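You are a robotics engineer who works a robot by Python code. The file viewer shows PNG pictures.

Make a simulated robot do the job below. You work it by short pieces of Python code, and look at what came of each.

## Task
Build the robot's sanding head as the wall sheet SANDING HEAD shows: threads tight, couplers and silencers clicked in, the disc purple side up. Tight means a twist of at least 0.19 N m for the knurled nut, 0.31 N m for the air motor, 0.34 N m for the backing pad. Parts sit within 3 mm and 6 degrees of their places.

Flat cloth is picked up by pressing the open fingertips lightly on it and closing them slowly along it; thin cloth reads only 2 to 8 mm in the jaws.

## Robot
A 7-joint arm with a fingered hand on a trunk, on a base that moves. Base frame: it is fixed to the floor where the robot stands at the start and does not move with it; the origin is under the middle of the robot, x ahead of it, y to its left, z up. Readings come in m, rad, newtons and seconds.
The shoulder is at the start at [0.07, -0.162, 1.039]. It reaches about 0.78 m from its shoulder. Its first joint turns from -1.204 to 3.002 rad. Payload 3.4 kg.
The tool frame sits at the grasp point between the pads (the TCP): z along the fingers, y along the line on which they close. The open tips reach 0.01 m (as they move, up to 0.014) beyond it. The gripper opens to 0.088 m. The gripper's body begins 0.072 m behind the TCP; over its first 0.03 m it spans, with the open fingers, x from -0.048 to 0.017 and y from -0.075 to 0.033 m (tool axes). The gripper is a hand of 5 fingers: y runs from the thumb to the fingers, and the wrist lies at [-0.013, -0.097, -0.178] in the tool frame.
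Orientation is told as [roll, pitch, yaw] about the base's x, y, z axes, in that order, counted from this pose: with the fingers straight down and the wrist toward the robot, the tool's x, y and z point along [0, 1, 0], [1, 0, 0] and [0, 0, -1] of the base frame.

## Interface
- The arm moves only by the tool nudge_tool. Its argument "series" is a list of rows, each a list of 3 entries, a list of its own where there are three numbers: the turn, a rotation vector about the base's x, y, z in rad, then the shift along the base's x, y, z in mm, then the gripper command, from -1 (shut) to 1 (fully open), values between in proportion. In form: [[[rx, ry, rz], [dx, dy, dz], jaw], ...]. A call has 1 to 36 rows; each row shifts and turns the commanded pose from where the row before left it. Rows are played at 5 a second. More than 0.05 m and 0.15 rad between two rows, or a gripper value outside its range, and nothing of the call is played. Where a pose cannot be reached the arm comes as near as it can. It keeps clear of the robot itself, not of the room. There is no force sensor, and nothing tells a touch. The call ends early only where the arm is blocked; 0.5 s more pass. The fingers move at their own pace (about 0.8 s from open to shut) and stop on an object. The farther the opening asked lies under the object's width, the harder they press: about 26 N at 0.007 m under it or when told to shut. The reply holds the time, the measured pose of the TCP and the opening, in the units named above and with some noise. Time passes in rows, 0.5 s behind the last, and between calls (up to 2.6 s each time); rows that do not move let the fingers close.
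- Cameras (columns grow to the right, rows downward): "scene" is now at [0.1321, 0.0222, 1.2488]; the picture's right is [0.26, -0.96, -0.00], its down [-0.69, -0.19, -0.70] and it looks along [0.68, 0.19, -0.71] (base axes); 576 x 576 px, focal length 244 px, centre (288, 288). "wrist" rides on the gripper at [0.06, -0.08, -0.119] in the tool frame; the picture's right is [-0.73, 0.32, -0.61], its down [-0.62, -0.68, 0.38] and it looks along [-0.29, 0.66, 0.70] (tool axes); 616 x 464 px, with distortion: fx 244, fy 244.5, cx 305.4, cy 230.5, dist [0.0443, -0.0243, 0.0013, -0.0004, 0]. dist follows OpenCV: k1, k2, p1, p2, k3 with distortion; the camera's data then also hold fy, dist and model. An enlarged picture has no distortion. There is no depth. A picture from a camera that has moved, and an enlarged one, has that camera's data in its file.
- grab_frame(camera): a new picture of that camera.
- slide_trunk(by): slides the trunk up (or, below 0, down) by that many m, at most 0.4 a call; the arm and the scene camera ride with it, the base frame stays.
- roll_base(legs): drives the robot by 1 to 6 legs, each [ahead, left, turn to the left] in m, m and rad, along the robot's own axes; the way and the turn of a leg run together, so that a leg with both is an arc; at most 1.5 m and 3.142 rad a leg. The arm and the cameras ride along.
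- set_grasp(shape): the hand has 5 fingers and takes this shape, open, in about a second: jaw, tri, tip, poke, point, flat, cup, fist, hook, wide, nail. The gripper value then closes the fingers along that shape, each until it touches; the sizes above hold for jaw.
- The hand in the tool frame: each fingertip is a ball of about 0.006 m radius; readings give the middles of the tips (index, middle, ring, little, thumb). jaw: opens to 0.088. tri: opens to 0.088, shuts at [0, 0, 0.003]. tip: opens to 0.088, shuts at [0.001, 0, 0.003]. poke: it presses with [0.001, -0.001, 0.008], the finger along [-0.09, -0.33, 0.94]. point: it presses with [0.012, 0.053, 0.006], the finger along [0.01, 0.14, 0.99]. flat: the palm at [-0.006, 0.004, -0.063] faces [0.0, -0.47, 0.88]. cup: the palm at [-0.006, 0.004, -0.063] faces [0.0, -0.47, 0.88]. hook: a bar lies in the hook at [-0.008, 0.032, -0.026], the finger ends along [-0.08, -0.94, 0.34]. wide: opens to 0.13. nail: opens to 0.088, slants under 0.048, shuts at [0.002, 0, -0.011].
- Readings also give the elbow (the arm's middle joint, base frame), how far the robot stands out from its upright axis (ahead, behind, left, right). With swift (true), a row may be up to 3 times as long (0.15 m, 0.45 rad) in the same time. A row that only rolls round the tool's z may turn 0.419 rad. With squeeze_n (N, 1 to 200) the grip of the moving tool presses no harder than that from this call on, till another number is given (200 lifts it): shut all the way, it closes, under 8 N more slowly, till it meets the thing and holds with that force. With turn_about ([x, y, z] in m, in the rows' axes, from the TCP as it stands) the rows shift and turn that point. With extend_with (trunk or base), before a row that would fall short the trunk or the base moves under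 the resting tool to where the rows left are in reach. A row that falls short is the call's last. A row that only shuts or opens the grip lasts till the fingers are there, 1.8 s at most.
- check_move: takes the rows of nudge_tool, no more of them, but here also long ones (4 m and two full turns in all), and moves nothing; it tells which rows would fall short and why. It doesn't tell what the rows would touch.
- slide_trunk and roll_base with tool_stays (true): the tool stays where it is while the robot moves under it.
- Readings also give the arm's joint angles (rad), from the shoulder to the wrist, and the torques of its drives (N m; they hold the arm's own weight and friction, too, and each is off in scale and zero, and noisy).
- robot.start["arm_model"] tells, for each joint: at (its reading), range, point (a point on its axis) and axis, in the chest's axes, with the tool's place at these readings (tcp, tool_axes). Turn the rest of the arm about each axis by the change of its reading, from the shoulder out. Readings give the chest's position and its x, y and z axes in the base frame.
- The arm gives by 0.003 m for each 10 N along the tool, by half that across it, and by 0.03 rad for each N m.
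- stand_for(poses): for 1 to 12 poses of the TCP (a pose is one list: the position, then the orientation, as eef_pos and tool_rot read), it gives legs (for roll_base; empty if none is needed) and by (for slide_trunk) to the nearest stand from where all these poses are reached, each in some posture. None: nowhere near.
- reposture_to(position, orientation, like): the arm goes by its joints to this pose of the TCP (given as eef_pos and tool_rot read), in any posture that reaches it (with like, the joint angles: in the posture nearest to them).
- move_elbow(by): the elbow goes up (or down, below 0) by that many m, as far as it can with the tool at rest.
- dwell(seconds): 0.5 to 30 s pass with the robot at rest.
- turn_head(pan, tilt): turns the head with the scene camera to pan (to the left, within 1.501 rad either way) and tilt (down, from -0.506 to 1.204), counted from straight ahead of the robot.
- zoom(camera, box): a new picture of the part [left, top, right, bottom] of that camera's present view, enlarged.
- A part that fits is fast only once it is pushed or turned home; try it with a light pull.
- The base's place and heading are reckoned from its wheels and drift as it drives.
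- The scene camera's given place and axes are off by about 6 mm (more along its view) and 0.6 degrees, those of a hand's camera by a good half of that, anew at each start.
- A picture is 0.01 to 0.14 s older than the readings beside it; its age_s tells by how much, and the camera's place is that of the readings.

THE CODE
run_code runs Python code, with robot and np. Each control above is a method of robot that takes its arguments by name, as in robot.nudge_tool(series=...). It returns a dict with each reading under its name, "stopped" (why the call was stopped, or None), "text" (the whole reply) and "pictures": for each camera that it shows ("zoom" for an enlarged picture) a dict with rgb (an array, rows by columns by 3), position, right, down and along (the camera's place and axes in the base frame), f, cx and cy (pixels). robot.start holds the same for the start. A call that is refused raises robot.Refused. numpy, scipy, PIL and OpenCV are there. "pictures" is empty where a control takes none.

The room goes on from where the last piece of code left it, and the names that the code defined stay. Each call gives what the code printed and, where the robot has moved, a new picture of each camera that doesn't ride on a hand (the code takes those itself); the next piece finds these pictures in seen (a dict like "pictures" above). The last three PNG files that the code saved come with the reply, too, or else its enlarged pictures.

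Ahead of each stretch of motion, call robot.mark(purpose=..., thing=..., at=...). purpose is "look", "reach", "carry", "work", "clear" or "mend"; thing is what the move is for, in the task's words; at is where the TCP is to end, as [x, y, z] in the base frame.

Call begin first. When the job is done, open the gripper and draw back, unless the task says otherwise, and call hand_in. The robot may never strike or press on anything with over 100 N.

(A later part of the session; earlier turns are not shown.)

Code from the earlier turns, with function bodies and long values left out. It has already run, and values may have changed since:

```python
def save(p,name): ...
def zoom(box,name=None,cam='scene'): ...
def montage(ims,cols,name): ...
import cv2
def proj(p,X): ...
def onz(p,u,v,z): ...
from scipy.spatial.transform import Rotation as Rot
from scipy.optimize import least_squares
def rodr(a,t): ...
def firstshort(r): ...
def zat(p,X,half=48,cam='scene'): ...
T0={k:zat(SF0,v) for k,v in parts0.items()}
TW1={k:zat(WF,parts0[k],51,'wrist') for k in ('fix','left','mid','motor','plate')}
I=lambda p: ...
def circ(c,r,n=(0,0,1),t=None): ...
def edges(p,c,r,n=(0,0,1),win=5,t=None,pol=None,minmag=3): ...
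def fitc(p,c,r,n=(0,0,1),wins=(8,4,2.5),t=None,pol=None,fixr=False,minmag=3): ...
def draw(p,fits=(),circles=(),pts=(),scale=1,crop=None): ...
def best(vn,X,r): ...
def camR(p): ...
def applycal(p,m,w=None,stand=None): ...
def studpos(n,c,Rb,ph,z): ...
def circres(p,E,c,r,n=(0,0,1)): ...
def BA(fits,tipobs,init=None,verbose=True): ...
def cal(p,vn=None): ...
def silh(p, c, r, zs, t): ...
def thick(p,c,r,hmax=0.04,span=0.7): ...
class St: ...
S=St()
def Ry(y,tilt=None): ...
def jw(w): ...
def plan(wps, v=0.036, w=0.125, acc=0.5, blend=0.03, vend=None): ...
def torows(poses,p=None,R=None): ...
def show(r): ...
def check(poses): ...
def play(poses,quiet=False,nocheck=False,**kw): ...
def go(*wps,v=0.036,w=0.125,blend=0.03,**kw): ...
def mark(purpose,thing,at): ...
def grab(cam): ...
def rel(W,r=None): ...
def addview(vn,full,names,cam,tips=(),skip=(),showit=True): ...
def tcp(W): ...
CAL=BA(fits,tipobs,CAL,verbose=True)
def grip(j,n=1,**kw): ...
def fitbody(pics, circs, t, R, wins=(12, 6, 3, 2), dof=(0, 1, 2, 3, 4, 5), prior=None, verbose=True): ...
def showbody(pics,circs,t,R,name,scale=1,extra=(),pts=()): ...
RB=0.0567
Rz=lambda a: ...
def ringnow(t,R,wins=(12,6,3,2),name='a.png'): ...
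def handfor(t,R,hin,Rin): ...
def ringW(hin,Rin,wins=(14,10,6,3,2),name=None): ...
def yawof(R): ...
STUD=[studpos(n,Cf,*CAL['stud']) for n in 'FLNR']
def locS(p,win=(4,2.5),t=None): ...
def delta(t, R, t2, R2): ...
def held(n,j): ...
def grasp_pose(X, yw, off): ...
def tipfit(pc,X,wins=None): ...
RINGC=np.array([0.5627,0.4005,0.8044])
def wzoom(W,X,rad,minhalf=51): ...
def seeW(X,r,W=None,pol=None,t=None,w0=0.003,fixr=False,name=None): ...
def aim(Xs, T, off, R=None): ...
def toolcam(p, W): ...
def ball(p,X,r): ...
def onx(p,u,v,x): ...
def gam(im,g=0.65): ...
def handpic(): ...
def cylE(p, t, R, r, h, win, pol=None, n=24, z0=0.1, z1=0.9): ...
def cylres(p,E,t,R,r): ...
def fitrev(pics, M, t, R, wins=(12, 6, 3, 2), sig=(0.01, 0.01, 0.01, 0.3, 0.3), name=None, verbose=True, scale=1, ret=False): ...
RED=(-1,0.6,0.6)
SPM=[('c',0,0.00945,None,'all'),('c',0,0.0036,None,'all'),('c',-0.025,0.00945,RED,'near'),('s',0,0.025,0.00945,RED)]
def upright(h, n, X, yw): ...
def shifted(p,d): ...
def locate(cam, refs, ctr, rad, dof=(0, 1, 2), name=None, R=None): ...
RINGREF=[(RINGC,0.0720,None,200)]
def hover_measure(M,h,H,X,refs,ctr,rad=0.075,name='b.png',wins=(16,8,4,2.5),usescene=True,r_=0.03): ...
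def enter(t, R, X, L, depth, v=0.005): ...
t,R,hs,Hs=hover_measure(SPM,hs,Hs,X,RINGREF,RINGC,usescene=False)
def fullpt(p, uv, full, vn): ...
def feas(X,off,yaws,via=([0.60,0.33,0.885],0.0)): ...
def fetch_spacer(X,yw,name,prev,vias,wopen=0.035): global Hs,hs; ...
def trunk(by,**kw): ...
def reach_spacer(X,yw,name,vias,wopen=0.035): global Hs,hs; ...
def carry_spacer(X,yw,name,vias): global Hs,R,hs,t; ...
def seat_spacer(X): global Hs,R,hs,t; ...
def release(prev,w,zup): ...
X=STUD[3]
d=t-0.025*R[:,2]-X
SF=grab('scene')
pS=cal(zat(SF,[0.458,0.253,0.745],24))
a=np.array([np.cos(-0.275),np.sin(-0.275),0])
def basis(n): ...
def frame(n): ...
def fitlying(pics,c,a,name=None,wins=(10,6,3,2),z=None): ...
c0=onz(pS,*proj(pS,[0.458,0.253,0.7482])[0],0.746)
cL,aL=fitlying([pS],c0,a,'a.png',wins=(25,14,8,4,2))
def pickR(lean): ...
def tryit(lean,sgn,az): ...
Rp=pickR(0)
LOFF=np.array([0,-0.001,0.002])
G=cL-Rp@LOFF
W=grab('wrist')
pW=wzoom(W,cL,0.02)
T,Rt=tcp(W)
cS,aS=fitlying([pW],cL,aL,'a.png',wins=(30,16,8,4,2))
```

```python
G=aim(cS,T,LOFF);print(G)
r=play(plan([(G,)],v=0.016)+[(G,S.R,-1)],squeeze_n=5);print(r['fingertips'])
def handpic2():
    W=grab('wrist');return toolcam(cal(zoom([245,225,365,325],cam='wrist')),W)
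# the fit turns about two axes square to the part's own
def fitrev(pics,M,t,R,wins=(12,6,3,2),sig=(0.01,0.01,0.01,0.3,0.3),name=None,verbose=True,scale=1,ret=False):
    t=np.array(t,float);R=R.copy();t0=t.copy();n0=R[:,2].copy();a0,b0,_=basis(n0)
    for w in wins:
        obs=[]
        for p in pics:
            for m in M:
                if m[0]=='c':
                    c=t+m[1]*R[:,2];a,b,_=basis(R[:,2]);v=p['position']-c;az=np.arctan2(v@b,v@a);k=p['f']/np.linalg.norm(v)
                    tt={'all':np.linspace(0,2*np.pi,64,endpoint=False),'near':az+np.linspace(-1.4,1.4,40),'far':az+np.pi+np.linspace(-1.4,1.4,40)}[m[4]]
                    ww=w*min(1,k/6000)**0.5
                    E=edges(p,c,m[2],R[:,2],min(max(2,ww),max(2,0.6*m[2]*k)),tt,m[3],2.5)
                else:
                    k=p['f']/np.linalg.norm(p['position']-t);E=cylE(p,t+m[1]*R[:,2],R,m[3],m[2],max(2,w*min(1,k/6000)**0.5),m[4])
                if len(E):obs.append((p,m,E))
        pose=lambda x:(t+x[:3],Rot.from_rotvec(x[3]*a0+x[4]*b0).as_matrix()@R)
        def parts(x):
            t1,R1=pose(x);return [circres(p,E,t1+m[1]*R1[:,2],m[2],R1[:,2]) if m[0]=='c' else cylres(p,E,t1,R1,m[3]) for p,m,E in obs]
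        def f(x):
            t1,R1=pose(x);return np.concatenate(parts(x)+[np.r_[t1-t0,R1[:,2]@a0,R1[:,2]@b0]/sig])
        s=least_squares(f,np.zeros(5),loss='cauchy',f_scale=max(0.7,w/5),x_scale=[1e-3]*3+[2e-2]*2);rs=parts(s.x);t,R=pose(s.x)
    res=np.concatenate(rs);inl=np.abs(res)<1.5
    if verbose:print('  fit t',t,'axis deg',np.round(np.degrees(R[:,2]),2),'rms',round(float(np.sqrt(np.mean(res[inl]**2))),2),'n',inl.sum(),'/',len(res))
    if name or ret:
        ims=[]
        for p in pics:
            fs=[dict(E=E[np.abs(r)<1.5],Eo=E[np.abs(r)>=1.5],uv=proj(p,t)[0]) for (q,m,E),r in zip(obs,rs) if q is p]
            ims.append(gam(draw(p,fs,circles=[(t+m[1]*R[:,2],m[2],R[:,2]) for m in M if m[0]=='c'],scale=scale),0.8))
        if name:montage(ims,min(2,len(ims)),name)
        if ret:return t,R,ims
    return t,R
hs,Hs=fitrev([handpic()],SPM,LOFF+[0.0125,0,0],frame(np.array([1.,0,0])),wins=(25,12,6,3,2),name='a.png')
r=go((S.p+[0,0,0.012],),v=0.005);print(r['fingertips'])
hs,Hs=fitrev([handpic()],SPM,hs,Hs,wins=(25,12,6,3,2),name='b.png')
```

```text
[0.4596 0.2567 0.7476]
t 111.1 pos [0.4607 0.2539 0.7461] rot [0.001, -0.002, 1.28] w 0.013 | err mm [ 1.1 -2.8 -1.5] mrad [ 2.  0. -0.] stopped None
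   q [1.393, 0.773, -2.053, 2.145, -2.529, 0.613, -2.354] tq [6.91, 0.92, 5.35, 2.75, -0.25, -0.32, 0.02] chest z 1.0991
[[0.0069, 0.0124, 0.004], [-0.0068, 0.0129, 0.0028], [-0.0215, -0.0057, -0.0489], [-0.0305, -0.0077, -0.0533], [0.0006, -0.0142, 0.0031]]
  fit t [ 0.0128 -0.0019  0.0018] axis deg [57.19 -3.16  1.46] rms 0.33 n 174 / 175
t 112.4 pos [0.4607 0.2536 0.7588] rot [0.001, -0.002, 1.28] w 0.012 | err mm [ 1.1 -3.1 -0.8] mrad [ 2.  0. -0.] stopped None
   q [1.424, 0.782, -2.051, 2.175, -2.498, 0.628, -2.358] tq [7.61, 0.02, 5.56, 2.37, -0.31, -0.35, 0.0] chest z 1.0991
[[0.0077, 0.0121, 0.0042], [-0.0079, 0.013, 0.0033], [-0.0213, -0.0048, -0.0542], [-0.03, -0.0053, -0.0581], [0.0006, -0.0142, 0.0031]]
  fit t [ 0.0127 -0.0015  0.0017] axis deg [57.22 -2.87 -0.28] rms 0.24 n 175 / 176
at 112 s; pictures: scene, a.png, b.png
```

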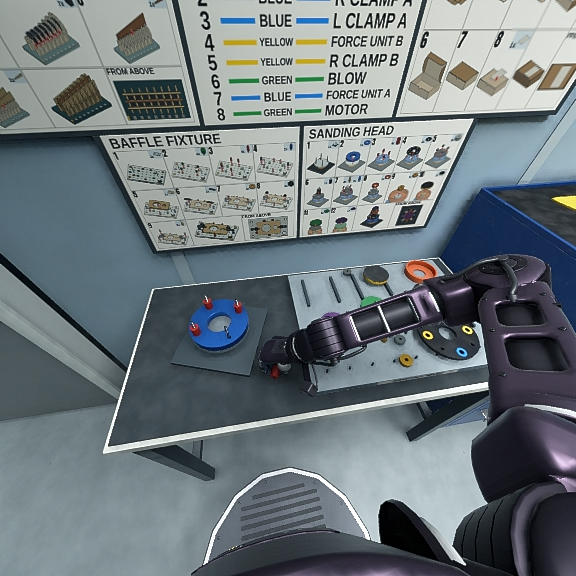

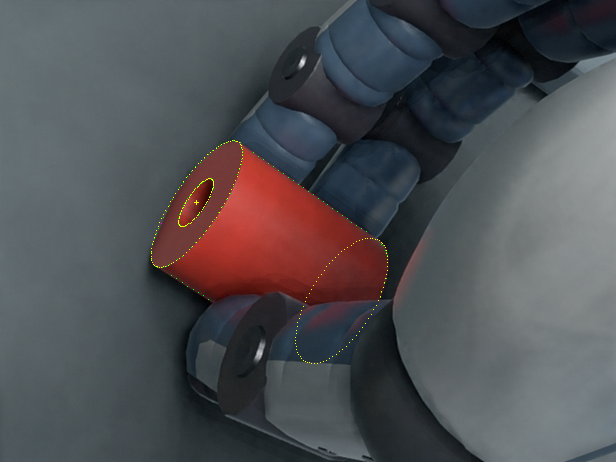

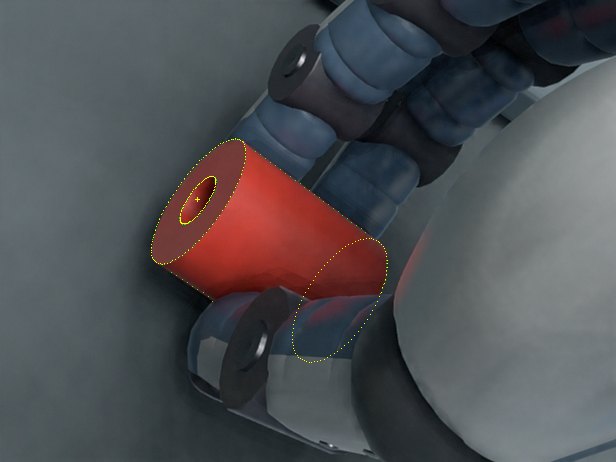

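```python
X=STUD[2]
def placeR(az):
    y=S.R[:,1];Rq=Rz(az)@rodr(y,np.pi/2)@S.R;a=Rq@Hs[:,2];ax=np.cross(a,[0,0,1]);return Rot.from_rotvec(ax/np.linalg.norm(ax)*np.arccos(a[2])).as_matrix()@Rq
for az in (-1.3,-1.5,-1.7,-1.9):
    Rq=placeR(az);P=X+[0,0,0.025+0.010]-Rq@hs;Rm=Rot.from_rotvec(0.75*Rot.from_matrix(Rq@S.R.T).as_rotvec()).as_matrix()@S.R
    poses=plan([(S.p+[0,0,0.035],),([0.49,0.30,0.878],Rm),(P+[-0.004,-0.015,0.008],Rq),(P,)],v=0.024,w=0.1,blend=0.015)
    print(az,P,Rq[:,0],Rq[:,2],len(poses),check(poses+[(P-[0,0,0.04],Rq,-1)]))
```

```text
-1.3 [0.5184 0.3642 0.8739] [0.0501 0.004  0.9987] [ 0.0196  0.9998 -0.005 ] 25 None
-1.5 [0.518  0.3641 0.8739] [ 0.0499 -0.0061  0.9987] [ 0.2178  0.976  -0.005 ] 26 None
-1.7 [0.5176 0.364  0.8739] [ 0.0477 -0.0159  0.9987] [ 0.4074  0.9133 -0.005 ] 27 row 24, 25, 26, 27 (row 24: the arm would meet the robot's body; short by 0.009 m and 0.105 rad; another posture of the arm reaches the last pose; with extend_with the robot looks for a place from which the rows are in reach)
-1.9 [0.5173 0.3641 0.8739] [ 0.0436 -0.025   0.9987] [ 0.5807  0.8141 -0.005 ] 28 row 22, 23, 24, 25, 26, 27, 28, 29 (row 22: the arm would meet the robot's body; short by 0.005 m and 0.052 rad; another posture of the arm reaches the last pose; with extend_with the robot looks for a place from which the rows are in reach)
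at 112 s; pictures: scene
```

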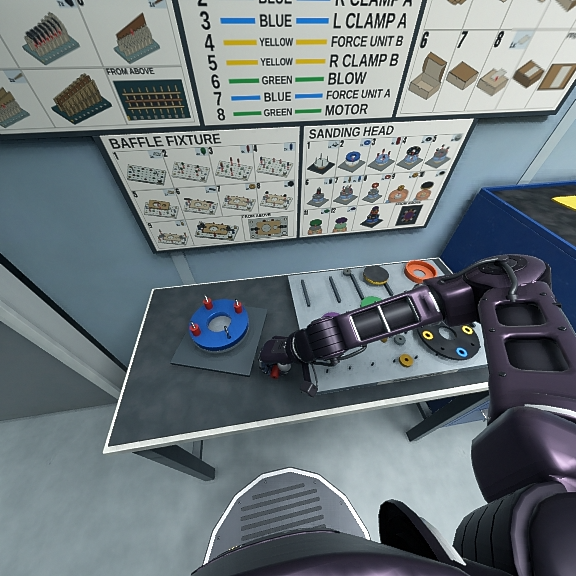

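```python
Rq=placeR(-1.45);P=X+[0,0,0.025+0.010]-Rq@hs;Rm=Rot.from_rotvec(0.75*Rot.from_matrix(Rq@S.R.T).as_rotvec()).as_matrix()@S.R
mark('carry','red spacer 1',P-[0,0,0.03])
r=go((S.p+[0,0,0.035],),([0.49,0.30,0.878],Rm),(P+[-0.004,-0.015,0.008],Rq),(P,),v=0.024,w=0.1,blend=0.015);print(r['elbow'])
t,R,hs,Hs=hover_measure(SPM,hs,Hs,X,RINGREF,RINGC,wins=(25,16,8,4,2.5))
print('bottom - tip mm',np.round((t-0.025*R[:,2]-X)*1000,2),hs);save(grab('wrist'),'a.png')
```

```text
t 118.8 pos [0.5199 0.3616 0.8739] rot [1.568, 0.055, -0.174] w 0.012 | err mm [ 1.8 -2.5  0. ] mrad [ 3.  4. -4.] stopped None
   q [-0.094, 0.017, -0.351, 2.079, -2.777, 0.482, -1.88] tq [3.43, -2.12, -0.24, 6.65, -0.07, -0.72, -0.07] chest z 1.0991
[0.1841, 0.0674, 0.7846]
  cam shifts mm: wrist [1.3 1.4 1.3] scene [-0.1 -0.2 -0. ]  true-cmd [ 2.  -2.8  0.9]
  fit t [0.5198 0.3634 0.8877] axis deg [ 0.09 -0.28 57.3 ] rms 0.19 n 171 / 172
  fit t [0.5196 0.3631 0.8879] axis deg [ 0.25 -0.24 57.29] rms 0.62 n 351 / 351
bottom - tip mm [ 1.89 -2.79 11.24] [ 0.0131 -0.0016  0.0017]
at 119 s; pictures: scene, b.png, a.png
```

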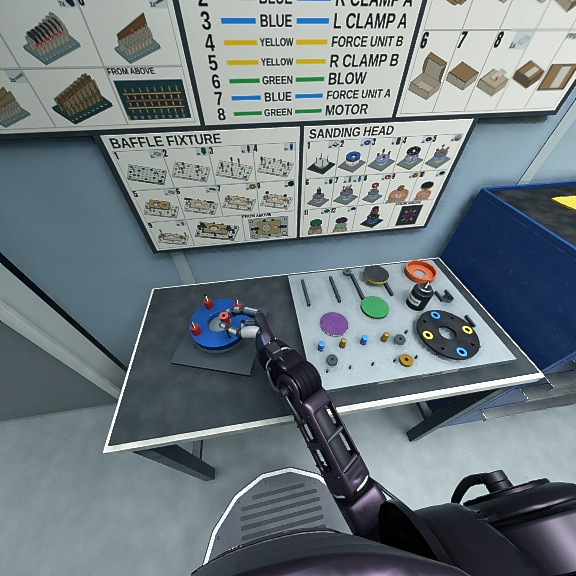

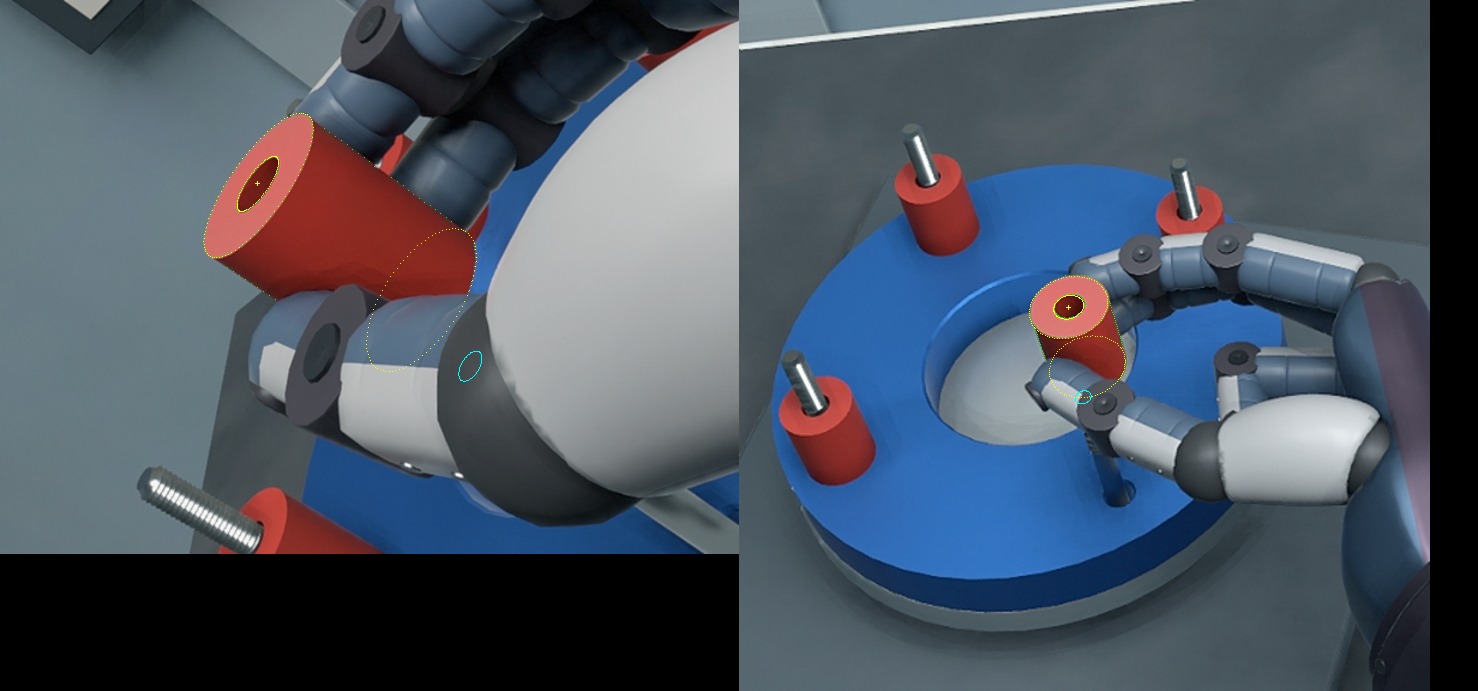

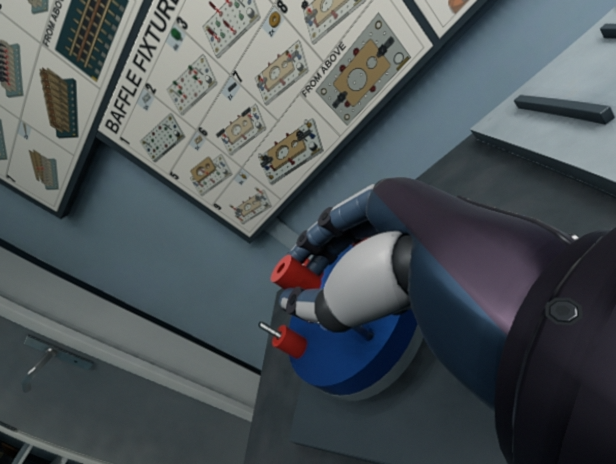

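```python
enter(t,R,X,0.025,0.005)
h0=hs.copy();t,R,hs,Hs=hover_measure(SPM,hs,Hs,X,RINGREF,RINGC)
d=t-0.025*R[:,2]-X;print('bottom - tip mm',np.round(d*1000,2),'moved in hand',np.round((hs-h0)*1000,1))
if d[2]<-0.003 and np.linalg.norm(hs-h0)<0.002:
    r=go((S.p+[-0.7*d[0],-0.7*d[1],-0.022],),v=0.009);print(r['elbow'])
    h0=hs.copy();t,R,hs,Hs=hover_measure(SPM,hs,Hs,X,RINGREF,RINGC);print('bottom',t-0.025*R[:,2],'moved in hand',np.round((hs-h0)*1000,1))
```

```text
t 120.1 pos [0.5172 0.3652 0.8576] rot [1.566, 0.052, -0.172] w 0.012 | err mm [ 1.  -1.7 -0. ] mrad [ 5.  6. -2.] stopped None
   q [-0.103, 0.028, -0.368, 2.028, -2.768, 0.415, -1.894] tq [2.93, -2.5, -0.33, 6.59, -0.02, -0.69, -0.07] chest z 1.0991
  cam shifts mm: wrist [ 0.6 -1.6  3.3] scene [-0.1 -0.3 -0. ]  true-cmd [ 1.3 -4.8  3.5]
  fit t [0.5171 0.3642 0.8741] axis deg [ 0.15 -0.28 57.29] rms 0.16 n 174 / 174
  fit t [0.5181 0.3653 0.8736] axis deg [-0.28 -0.31 57.29] rms 0.55 n 216 / 234
bottom - tip mm [ 0.61 -0.51 -3.07] moved in hand [-0.6  0.9  1.6]
t 121.5 pos [0.5154 0.3642 0.8363] rot [1.568, 0.055, -0.173] w 0.012 | err mm [-0.4 -3.1  0.7] mrad [ 7.  9. -3.] stopped None
   q [-0.115, 0.042, -0.374, 1.96, -2.695, 0.332, -1.963] tq [2.96, -1.88, -0.25, 6.88, -0.03, -0.73, -0.03] chest z 1.0992
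[0.1776, 0.0585, 0.7876]
  cam shifts mm: wrist [ 1.6 -0.7  1.6] scene [-0.1 -0.2 -0. ]  true-cmd [ 1.5 -4.3  2.7]
  fit t [0.517  0.3651 0.8513] axis deg [-0.01 -0.38 57.29] rms 0.19 n 175 / 175
  fit t [0.5177 0.3661 0.8508] axis deg [-0.37 -0.31 57.29] rms 0.66 n 350 / 361
bottom [0.5179 0.3662 0.8258] moved in hand [ 0.  -0.1 -0.1]
at 122 s; pictures: scene, b.png
```

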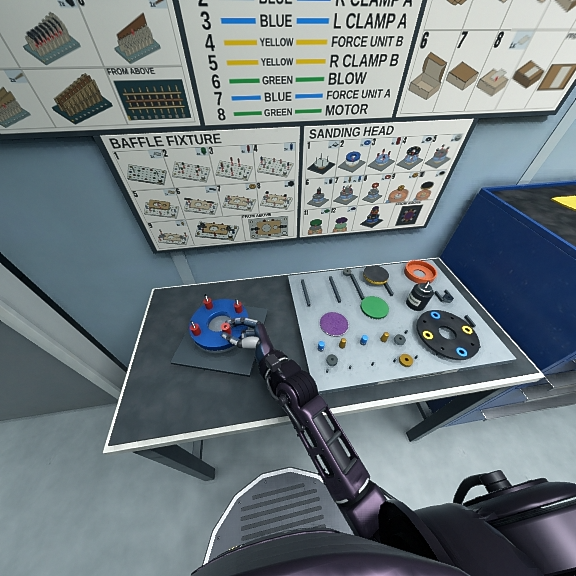

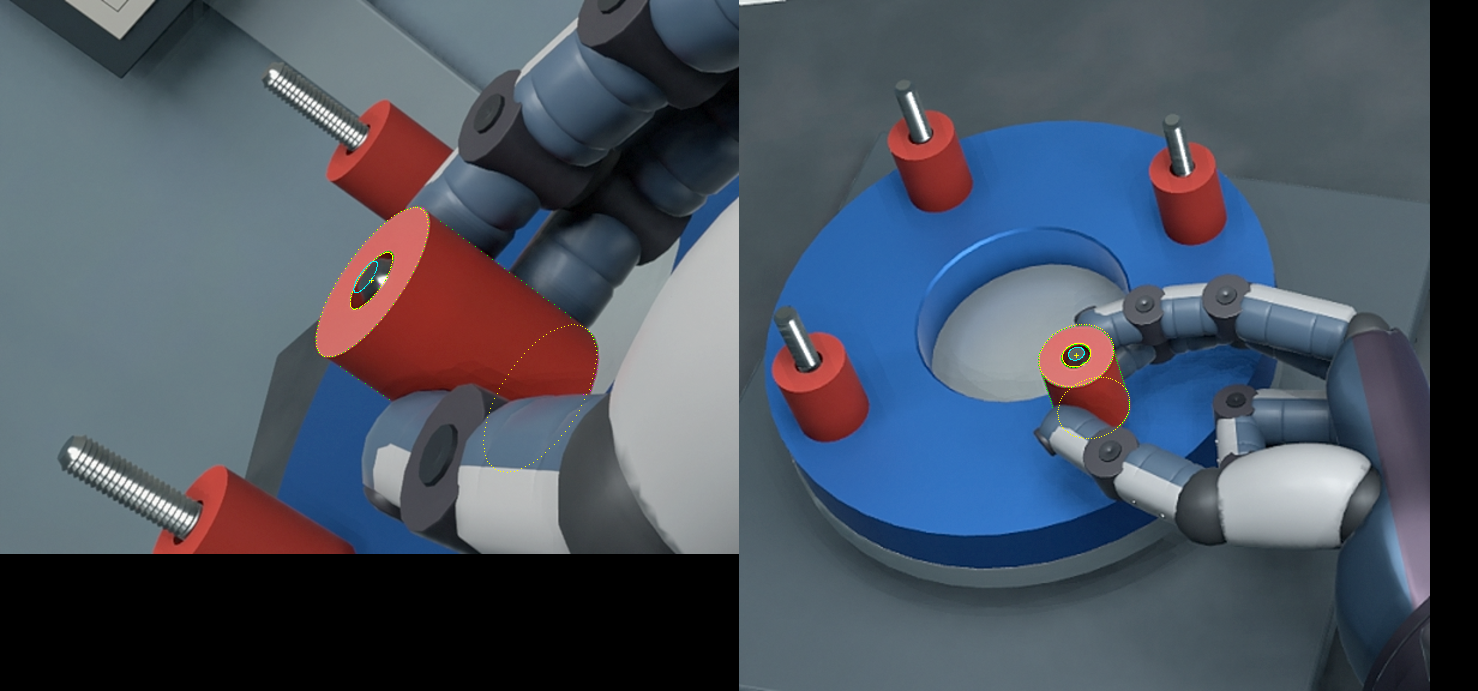

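```python
mark('clear','red spacer 1',S.p+[-0.005,-0.04,0.035]);play(held(1,jw(0.040)),nocheck=True)
SF=grab('scene');pS=cal(zat(SF,RINGC+[0,0,0.02],44));save(pS,'a.png')
pP=cal(zat(SF,[0.571,-0.1745,0.779],48))
Cp=np.mean([CAL[k][:3] for k in('pB1','pB2','pY1','pY2')],0);print(Cp,[np.linalg.norm(CAL[k][:2]-Cp[:2]) for k in('pB1','pB2','pY1','pY2')])
fs=[]
for q in (cal(T0['plate'],'S0'),pP):
    far=np.arctan2(*(Cp-q['position'])[1::-1])
    f=fitc(q,Cp,0.072,t=far+np.linspace(-1.3,1.3,80),wins=(6,3,2));print('outer',f['c'],f['r'],f['n']);fs=[f]
    f=fitc(q,Cp,0.072,wins=(3,2),minmag=1);print('outer all',f['c'],f['r'],f['n'],thick(q,Cp,f['r'],0.016));fs.append(f)
    f=fitc(q,Cp,0.02,t=far+np.pi+np.linspace(-1.1,1.1,60),wins=(6,3,2));print('bore',f['c'],f['r'],f['n']);fs.append(f)
    for a in np.radians(56.3+90*np.arange(4)):
        f=fitc(q,Cp+RB*np.array([np.cos(a),np.sin(a),0]),0.004,wins=(4,2),minmag=1);d=f['c']-Cp;print('  hole',round(f['r'],4),round(np.hypot(*d[:2]),4),round(np.degrees(np.arctan2(d[1],d[0]))%90,2));fs.append(f)
    for k in('pB1','pB2','pY1','pY2'):
        f=fitc(q,CAL[k][:3],0.0114,wins=(4,2));d=f['c']-Cp;g=fitc(q,f['c'],0.0058,wins=(3,2));print('  port',round(f['r'],4),round(g['r'],4),round(np.hypot(*d[:2]),4),round(np.degrees(np.arctan2(d[1],d[0]))%90,2));fs+=[f,g]
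gam(draw(pP,fs,scale=1.8)).save('b.png')
```

```text
t 123.0 pos [0.5154 0.3641 0.8364] rot [1.568, 0.055, -0.173] w 0.039 | err mm [-0.4 -3.2  0.8] mrad [ 7.  9. -3.] stopped None
   q [-0.117, 0.042, -0.374, 1.96, -2.697, 0.333, -1.963] tq [2.93, -2.43, 0.02, 6.94, -0.08, -0.7, -0.08] chest z 1.0992
[ 0.5707 -0.1746  0.779 ] [np.float64(0.054680400613522286), np.float64(0.0547776459518734), np.float64(0.053966069523449636), np.float64(0.05390944623538579)]
outer [ 0.5683 -0.1726  0.779 ] 0.07280831243602028 71
outer all [ 0.5711 -0.175   0.779 ] 0.07183512756386991 47 [(-0.0016, 25.9), (-0.0013, 25.7), (-0.0006, 14.3), (0.0069, 11.6), (0.0071, 12.6), (0.0074, 12.8), (0.0096, 7.1), (0.0107, 9.3), (0.0139, 18.2), (0.0146, 17.2), (0.0151, 18.8), (0.0156, 18.8)]
bore [ 0.5701 -0.1746  0.779 ] 0.020602942403728567 60
  hole 0.0036 0.0564 56.85
  hole 0.0036 0.0563 56.39
  hole 0.0036 0.0567 54.81
  hole 0.0043 0.0549 56.05
  port 0.0114 0.0058 0.0545 11.66
  port 0.0114 0.0058 0.0547 11.8
  port 0.0115 0.0058 0.0544 10.39
  port 0.0114 0.0058 0.0543 10.45
outer [ 0.5688 -0.1719  0.779 ] 0.07269875749201894 76
outer all [ 0.5714 -0.1751  0.779 ] 0.07189575318468377 58 [(-0.0013, 34.5), (0.0068, 11.4), (0.007, 11.8), (0.0114, 6.1), (0.0117, 7.1), (0.0152, 18.6), (0.0157, 20.8)]
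bore [ 0.5705 -0.174   0.779 ] 0.020589587384192306 60
  hole 0.0036 0.0569 56.95
  hole 0.0036 0.0565 56.21
  hole 0.0037 0.0561 54.85
  hole 0.004 0.0546 56.77
  port 0.0114 0.0058 0.0549 12.06
  port 0.0114 0.0058 0.0547 11.6
  port 0.0114 0.0058 0.0543 10.61
  port 0.0114 0.0057 0.0538 10.97
at 123 s; pictures: scene, a.png, b.png
```

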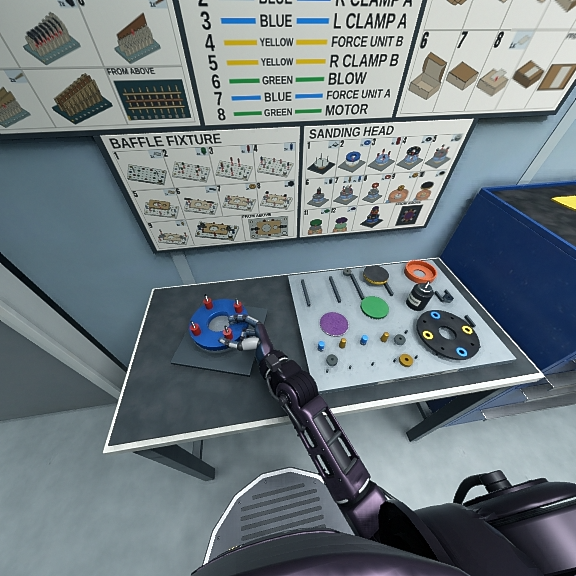

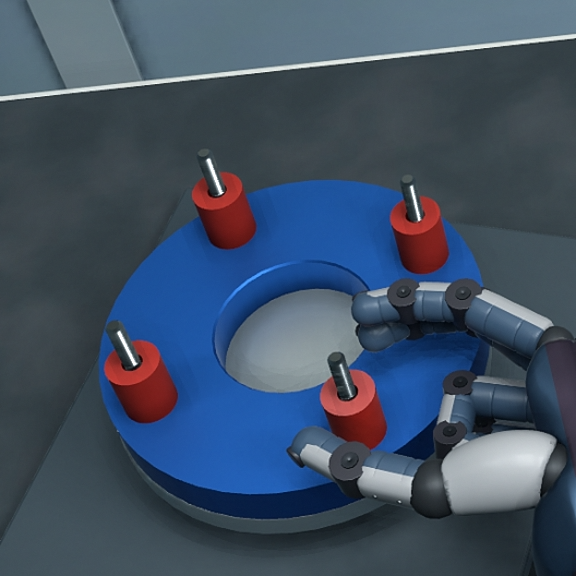

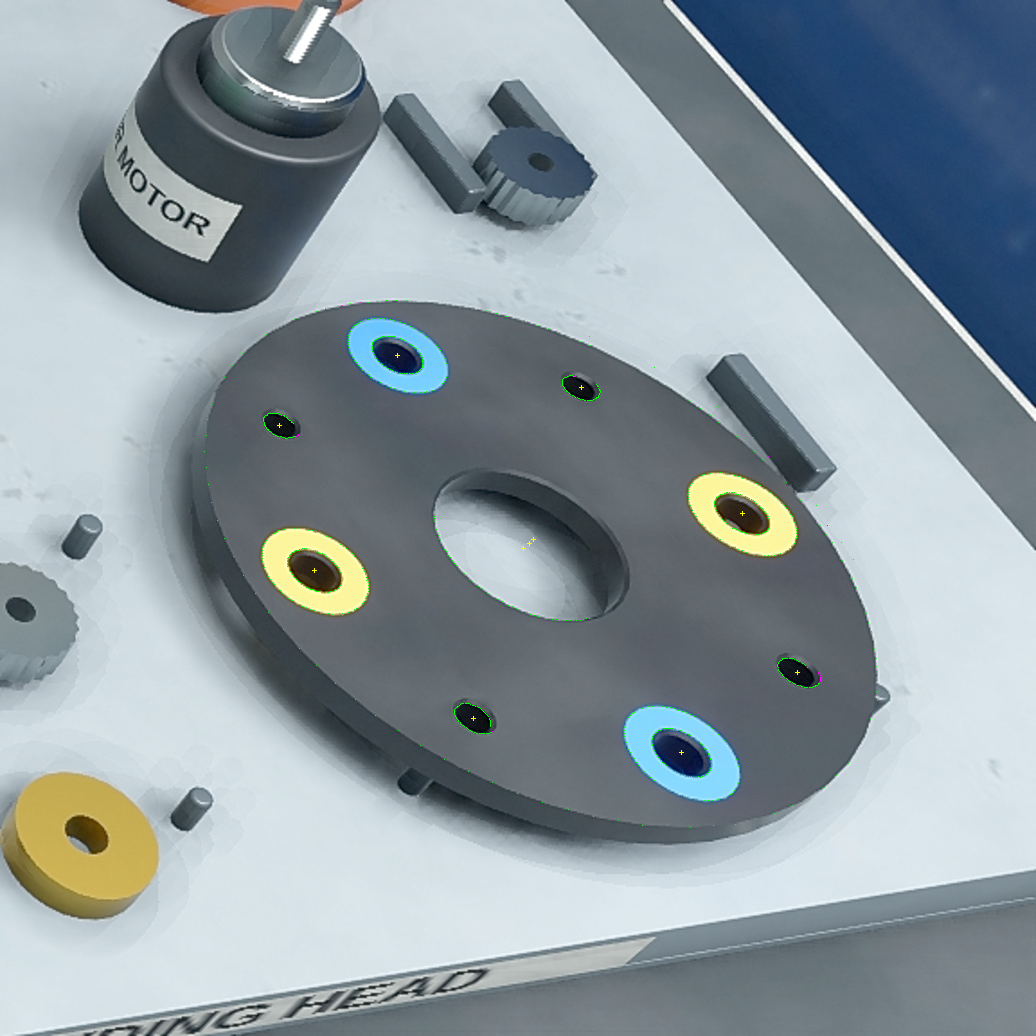

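```python
yw=-0.6;PLOFF=np.array([0,-0.0465,-0.0085])
G,Rg=grasp_pose(Cp,yw,PLOFF);print(G)
Rm=Rot.from_rotvec(0.7*Rot.from_matrix(Ry(-0.1)@S.R.T).as_rotvec()).as_matrix()@S.R
poses=plan([(S.p+[-0.004,-0.028,0.03],),([0.55,0.24,0.89],Rm,jw(0.05)),([0.575,0.10,0.885],-0.15,jw(0.06)),([0.59,-0.13,0.862],-0.52),(G+[0,0,0.045],Rg,jw(0.066))],v=0.036,w=0.12,blend=0.025)
print(len(poses),check(poses+[(G,Rg,0)]))
mark('reach','black plate',G)
r=play(poses);print(r['elbow'])
PORT=[np.array([0.0544*np.cos(a),0.0544*np.sin(a),0.0003]) for a in np.arange(4)*np.pi/2]
HOLEP=[np.array([RB*np.cos(a),RB*np.sin(a),0]) for a in np.pi/4+np.arange(4)*np.pi/2]
PLATE=[(np.zeros(3),0.072,None,120,5),(np.zeros(3),0.0206,None,50,4)]+[(c,0.0114,(0,-1,-1) if i%2==0 else (-1,-1,0),48) for i,c in enumerate(PORT)]
W=grab('wrist');pW=cal(zoom([20,150,440,464],cam='wrist'))
tP,RP=fitbody([pW],PLATE,Cp,Rz(np.radians(11.2)),wins=(12,8,5,3,2))
gam(draw(pW,circles=[(RP@c[0]+tP,c[1],RP[:,2]) for c in PLATE]+[(RP@h+tP,0.0044,RP[:,2]) for h in HOLEP],scale=1.8)).save('a.png')
```

```text
[ 0.609  -0.2008  0.7705]
26 None
t 129.1 pos [ 0.61   -0.2033  0.8141] rot [0.004, 0.0, -0.604] w 0.0681 | err mm [ 1.  -2.5 -1.4] mrad [ 3. -2. -4.] stopped None
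   q [1.557, 1.557, -1.93, 1.73, -2.318, 0.953, -1.777] tq [4.54, -0.68, 6.78, -0.07, -0.38, 0.04, -0.06] chest z 1.0996
[0.289, -0.2286, 1.0918]
fit t [ 0.5704 -0.1724  0.7801] tilt deg [ 1.11 -1.98] yaw 11.25 rms 0.62 n 229 / 243
at 129 s; pictures: scene, a.png
```

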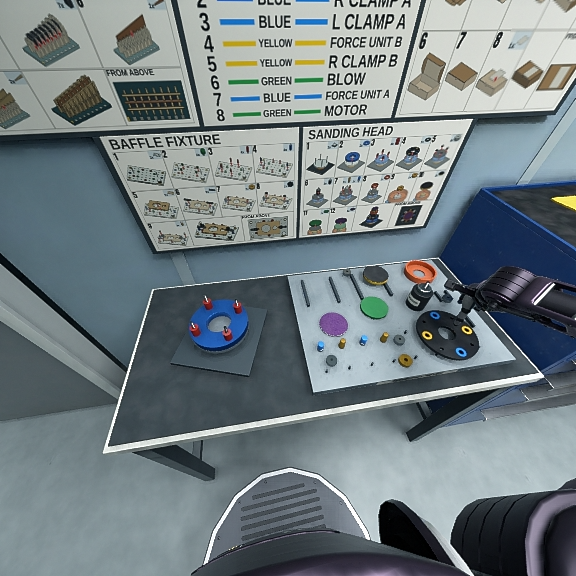

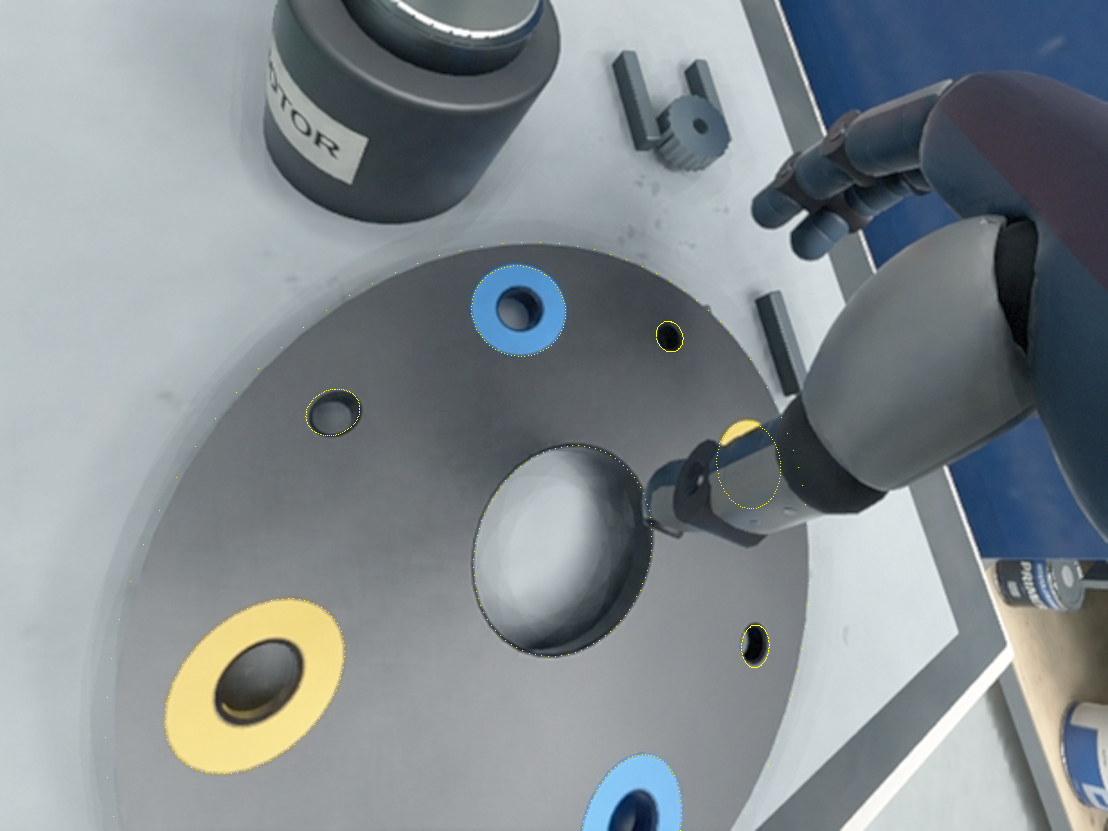

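```python
SF=grab('scene');pP=cal(zat(SF,[0.571,-0.1745,0.779],48))
pics=[pW,pP,cal(T0['plate'],'S0'),cal(TW1['plate'],'W1')]
def platemodel(v):
    ro,rb,rp,rr,zr=v;return [(np.zeros(3),ro,(1,1,1),140),(np.zeros(3),rb,None,60)]+[(np.array([rp*np.cos(a),rp*np.sin(a),zr]),rr,(0,-1,-1) if i%2==0 else (-1,-1,0),48) for i,a in enumerate(np.arange(4)*np.pi/2)]
x=np.r_[Cp,0,0,np.radians(11.2),0.072,0.0206,0.0544,0.0114,0.0003,np.zeros(12)]
x[11:14]=Cp-tP
def pp(x):return x[:3],Rot.from_rotvec([x[3],x[4],0]).as_matrix()@Rz(x[5])
for w in (10,6,4,2.5,2):
    t_,R_=pp(x);obs=[]
    for i,p in enumerate(pics):
        q=shifted(p,x[11+3*i:14+3*i])
        for j,c in enumerate(platemodel(x[6:11])):
            cc=R_@c[0]+t_;az=np.arctan2(*(q['position']-cc)[1::-1]);tt=np.linspace(0,2*np.pi,c[3],endpoint=False)
            if j==0 and i>0:tt=az+np.pi+np.linspace(-1.4,1.4,70)
            if j==1:tt=az+np.linspace(-1.3,1.3,40)
            E=edges(q,cc,c[1],R_[:,2],w if i==0 else min(w,5),tt,c[2],4)
            if len(E):obs.append((i,j,E))
    def f(x):
        t_,R_=pp(x);M=platemodel(x[6:11]);qs=[shifted(p,x[11+3*i:14+3*i]) for i,p in enumerate(pics)]
        return np.concatenate([circres(qs[i],E,R_@M[j][0]+t_,M[j][1],R_[:,2]) for i,j,E in obs]+[x[11:]/np.repeat([0.002,0.0003,0.0003,0.0005],3)])
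    s=least_squares(f,x,loss='cauchy',f_scale=max(.6,w/5),x_scale=1e-3);x=s.x
print(x[:3],np.degrees(x[3:6]),x[6:11],x[11:]*1000,np.sqrt(np.median(s.fun**2)))
t_,R_=pp(x);PLATE=platemodel(x[6:11]);qW=shifted(pW,x[11:14]);dWp=x[11:14].copy();Cp=t_;RPl=R_
gam(draw(qW,circles=[(R_@c[0]+t_,c[1],R_[:,2]) for c in PLATE]+[(R_@h+t_,0.0044,R_[:,2]) for h in HOLEP],scale=1.8)).save('a.png')
peg=onz(qW,708/1.8,309/1.8,0.769);print('peg',peg,np.degrees(np.arctan2(*(peg-Cp)[1::-1])),np.linalg.norm((peg-Cp)[:2]))
print('rail',onz(qW,768/1.8,294/1.8,0.7687),onz(qW,795/1.8,390/1.8,0.7687))
gam(I(wzoom(W,peg,0.02))).save('b.png')
```

```text
[ 0.571  -0.1746  0.7782] [ 1.1715  0.7208 11.4234] [0.0721 0.0208 0.055  0.0115 0.0006] [ 0.5108 -1.6469 -0.1653 -0.0646 -0.1561 -0.0118 -0.0022  0.1147  0.0724  0.1979  0.0588 -0.1742] 0.14417538189744847
peg [ 0.629  -0.2259  0.769 ] -41.447865904292314 0.0774342411101586
rail [ 0.6351 -0.252   0.7687] [ 0.6021 -0.2571  0.7687]
at 129 s; pictures: a.png, b.png
```

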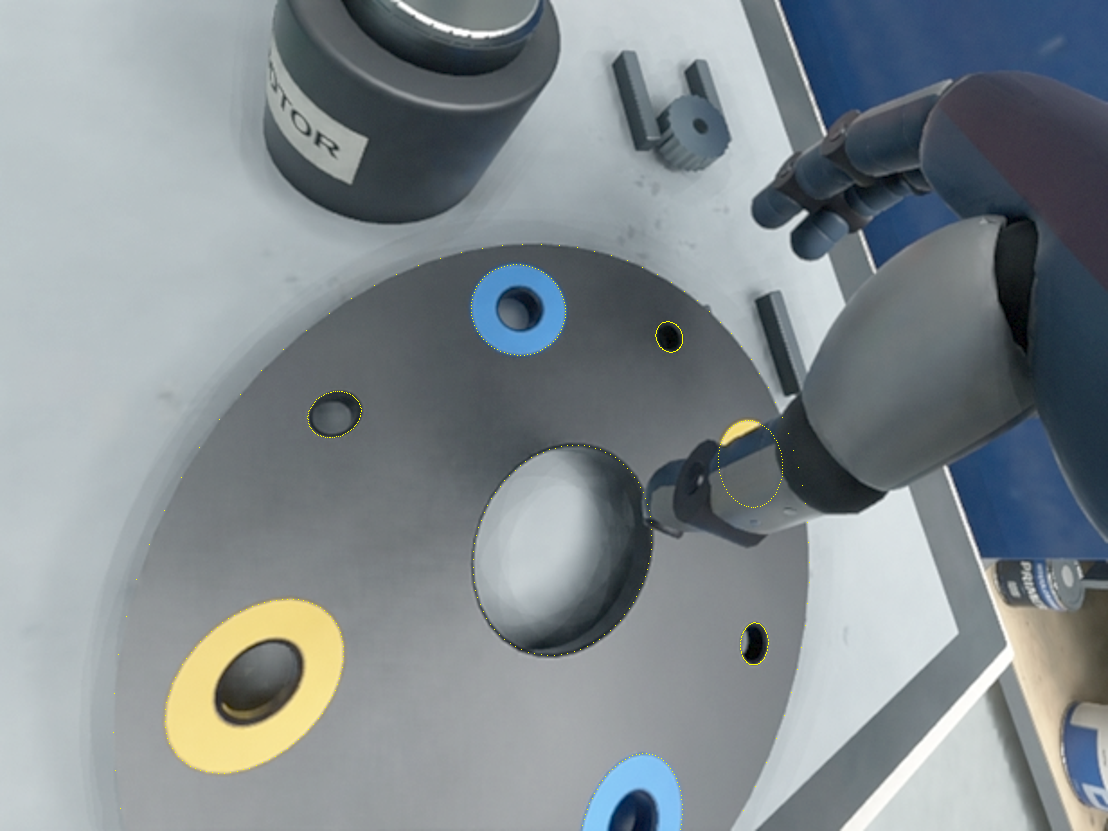

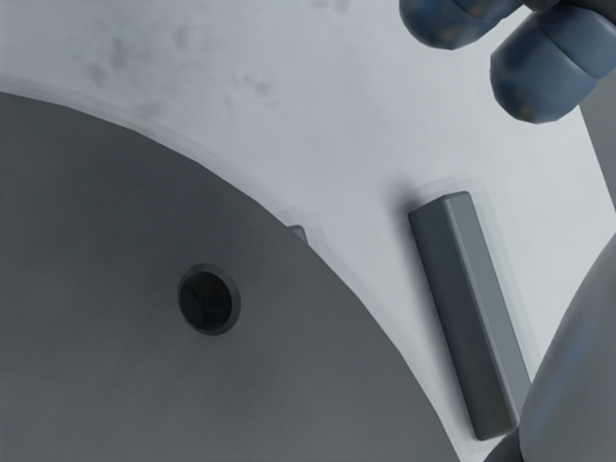

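```python
T=tcp(W)[0]+dWp;yw=-0.33;Rg=Ry(yw);PLOFF=np.array([0,-0.047,-0.008])
G=aim(Cp,T,PLOFF,Rg);print(G,T-S.p)
mark('reach','black plate',G)
r=play(plan([(G+[0,0,0.018],Rg),(G,)],v=0.014,w=0.09,blend=0.005)+[(G,Rg,-1)],squeeze_n=16);print(r['fingertips'])
PLW=[(c[0],c[1],c[2],c[3]) for c in PLATE[2:]]+[(PLATE[0][0],PLATE[0][1],None,140,4),(PLATE[1][0],PLATE[1][1],None,60,4)]
def plateW(hin,Rin,wins=(14,10,6,3,2),name=None):
    W=grab('wrist');T,Rt=tcp(W);pW=cal(zoom([20,150,440,464],cam='wrist'))
    t1,R1=fitbody([pW],PLW,T+Rt@hin,Rt@Rin,wins=wins);hin,Rin=Rt.T@(t1-T),Rt.T@R1
    print('  in hand',hin,'normal',Rin[:,2],'top at thumb',(hin[2]-Rin[1,2]/Rin[2,2]*0.021).round(4),'at rim',(hin[2]-Rin[1,2]/Rin[2,2]*0.072).round(4))
    if name:gam(draw(pW,circles=[(R1@c[0]+t1,c[1],R1[:,2]) for c in PLW],scale=1.3)).save(name)
    return hin,Rin
hin,Rin=plateW(PLOFF,Rg.T@RPl,name='a.png')
```

```text
[ 0.6138 -0.1856  0.7708] [ 0.0016 -0.0043 -0.0007]
t 132.8 pos [ 0.6151 -0.1872  0.7704] rot [0.004, 0.005, -0.334] w 0.044 | err mm [ 1.3 -1.6 -0.4] mrad [ 5.  3. -4.] stopped None
   q [1.449, 1.511, -1.983, 1.649, -2.335, 0.654, -1.925] tq [4.34, 0.97, 6.43, -0.58, -0.43, -0.36, 0.04] chest z 1.0996
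[[0.0058, 0.0275, 0.0026], [-0.0069, 0.0258, 0.0031], [-0.0218, -0.0063, -0.048], [-0.0315, -0.007, -0.0535], [0.0005, -0.0282, 0.0018]]
fit t [ 0.5688 -0.1731  0.777 ] tilt deg [ 0.2  -0.37] yaw 11.35 rms 0.42 n 238 / 250
  in hand [-0.0007 -0.0472 -0.0078] normal [-0.0004  0.002  -1.    ] top at thumb -0.0077 at rim -0.0076
at 133 s; pictures: scene, a.png
```

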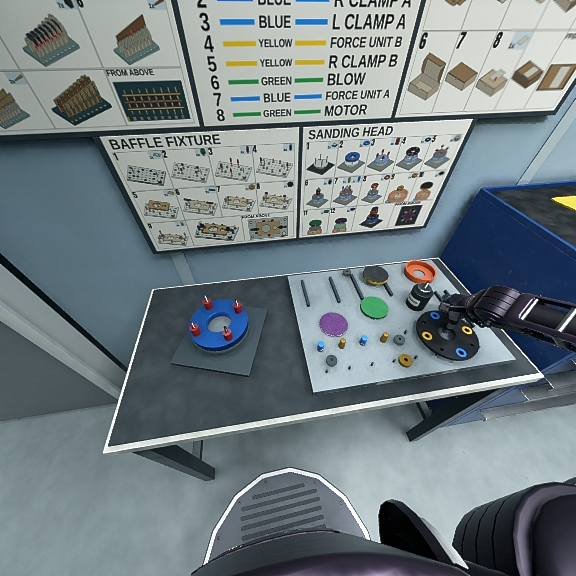

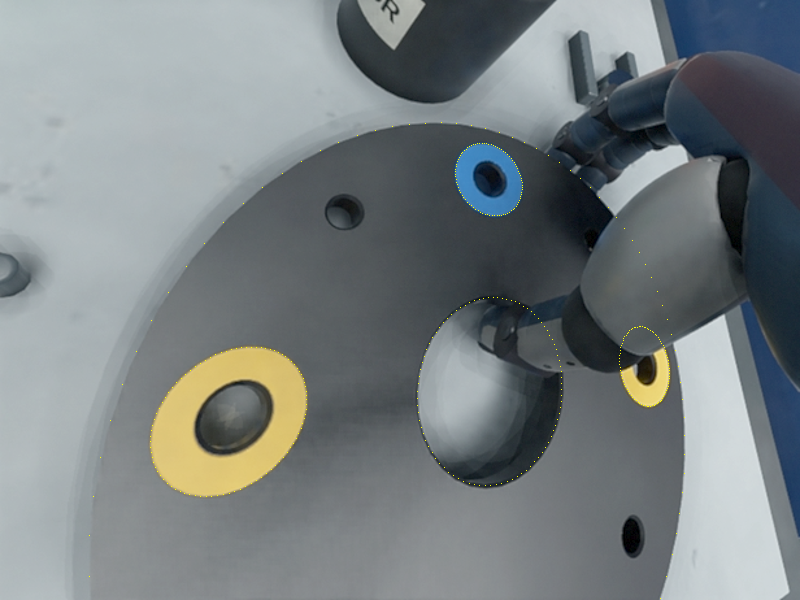

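```python
mark('carry','black plate',[0.590,0.438,0.83])
r=go((S.p+[-0.002,0,0.025],),v=0.007);print(r['fingertips']);hin,Rin=plateW(hin,Rin,wins=(30,20,14,10,6,3,2),name='a.png')
```

```text
t 134.4 pos [ 0.6113 -0.1875  0.7952] rot [0.004, 0.007, -0.336] w 0.0252 | err mm [-0.5 -1.9 -0.6] mrad [ 6.  5. -6.] stopped None
   q [1.489, 1.557, -1.934, 1.7, -2.276, 0.731, -2.011] tq [5.22, 1.42, 8.45, -0.29, -0.77, -0.63, 0.03] chest z 1.0996
[[0.0081, 0.016, 0.0023], [-0.0077, 0.0106, 0.0006], [-0.0214, -0.0036, -0.0566], [-0.0314, -0.0046, -0.0586], [0.0004, -0.0193, 0.0012]]
fit t [ 0.5702 -0.177   0.806 ] tilt deg [-21.09   6.72] yaw 15.44 rms 0.65 n 111 / 128
  in hand [-0.0034 -0.0435 -0.0113] normal [-0.0082 -0.3893 -0.9211] top at thumb -0.0202 at rim -0.0417
at 134 s; pictures: scene, a.png
```

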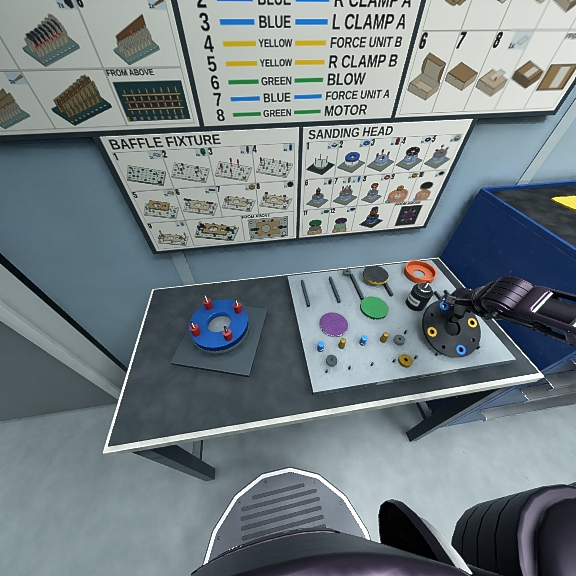

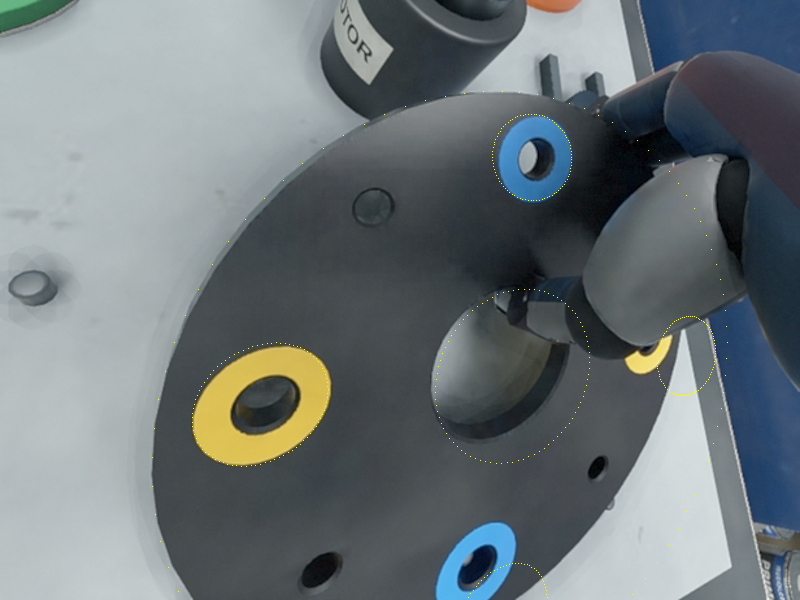

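```python
SF=grab('scene');W=grab('wrist');pP=cal(zat(SF,[0.571,-0.1745,0.79],52));pW=cal(zoom([20,150,440,464],cam='wrist'));T,Rt=tcp(W)
def pnp(p,uvs,Xb):
    K=np.array([[p['f'],0,p['cx']],[0,p['f'],p['cy']],[0,0,1.]]);ok,rv,tv=cv2.solvePnP(np.array(Xb,float),np.array(uvs,float),K,None,flags=cv2.SOLVEPNP_IPPE)
    C=camR(p);return p['position']+C@tv[:,0],C@cv2.Rodrigues(rv)[0]
uv=np.array([(535,158),(265,404),(477,567),(374,207),(321,572),(598,467)])/1.3
t1,R1=pnp(pW,uv,[PLATE[2][0],PLATE[3][0],PLATE[4][0],HOLEP[0],HOLEP[1],HOLEP[2]])
t1,R1=fitbody([pW,pP],PLW,t1,R1,wins=(10,6,4,2))
hin,Rin=Rt.T@(t1-T),Rt.T@R1;print(hin,Rin[:,2])
rim=circ(t1-0.0075*R1[:,2],0.072,R1[:,2]);print('lowest',rim[rim[:,2].argmin()])
for nm,rr in (('thumb',0.0208),('rim',0.072)):
    d=np.array([0,1,0.])-Rin[:,2]*Rin[1,2];d/=np.linalg.norm(d);print(nm,hin+rr*d,hin+rr*d-0.0075*Rin[:,2])
montage([gam(draw(p,circles=[(R1@c[0]+t1,c[1],R1[:,2]) for c in PLW],scale=1.3)) for p in (pW,pP)],2,'a.png')
gam(draw(cal(zat(SF,T+[0,0,0.01],20)),scale=1.3),0.5).save('b.png')
```

```text
fit t [ 0.5732 -0.1779  0.7992] tilt deg [-25.86  -4.74] yaw 15.94 rms 0.66 n 532 / 582
[-0.0034 -0.0404 -0.0045] [-0.2245 -0.402  -0.8877]
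lowest [ 0.5137 -0.1893  0.7595]
thumb [-0.0054 -0.0214 -0.0126] [-0.0037 -0.0183 -0.006 ]
rim [-0.0105  0.0255 -0.0326] [-0.0088  0.0285 -0.0259]
at 134 s; pictures: a.png, b.png
```

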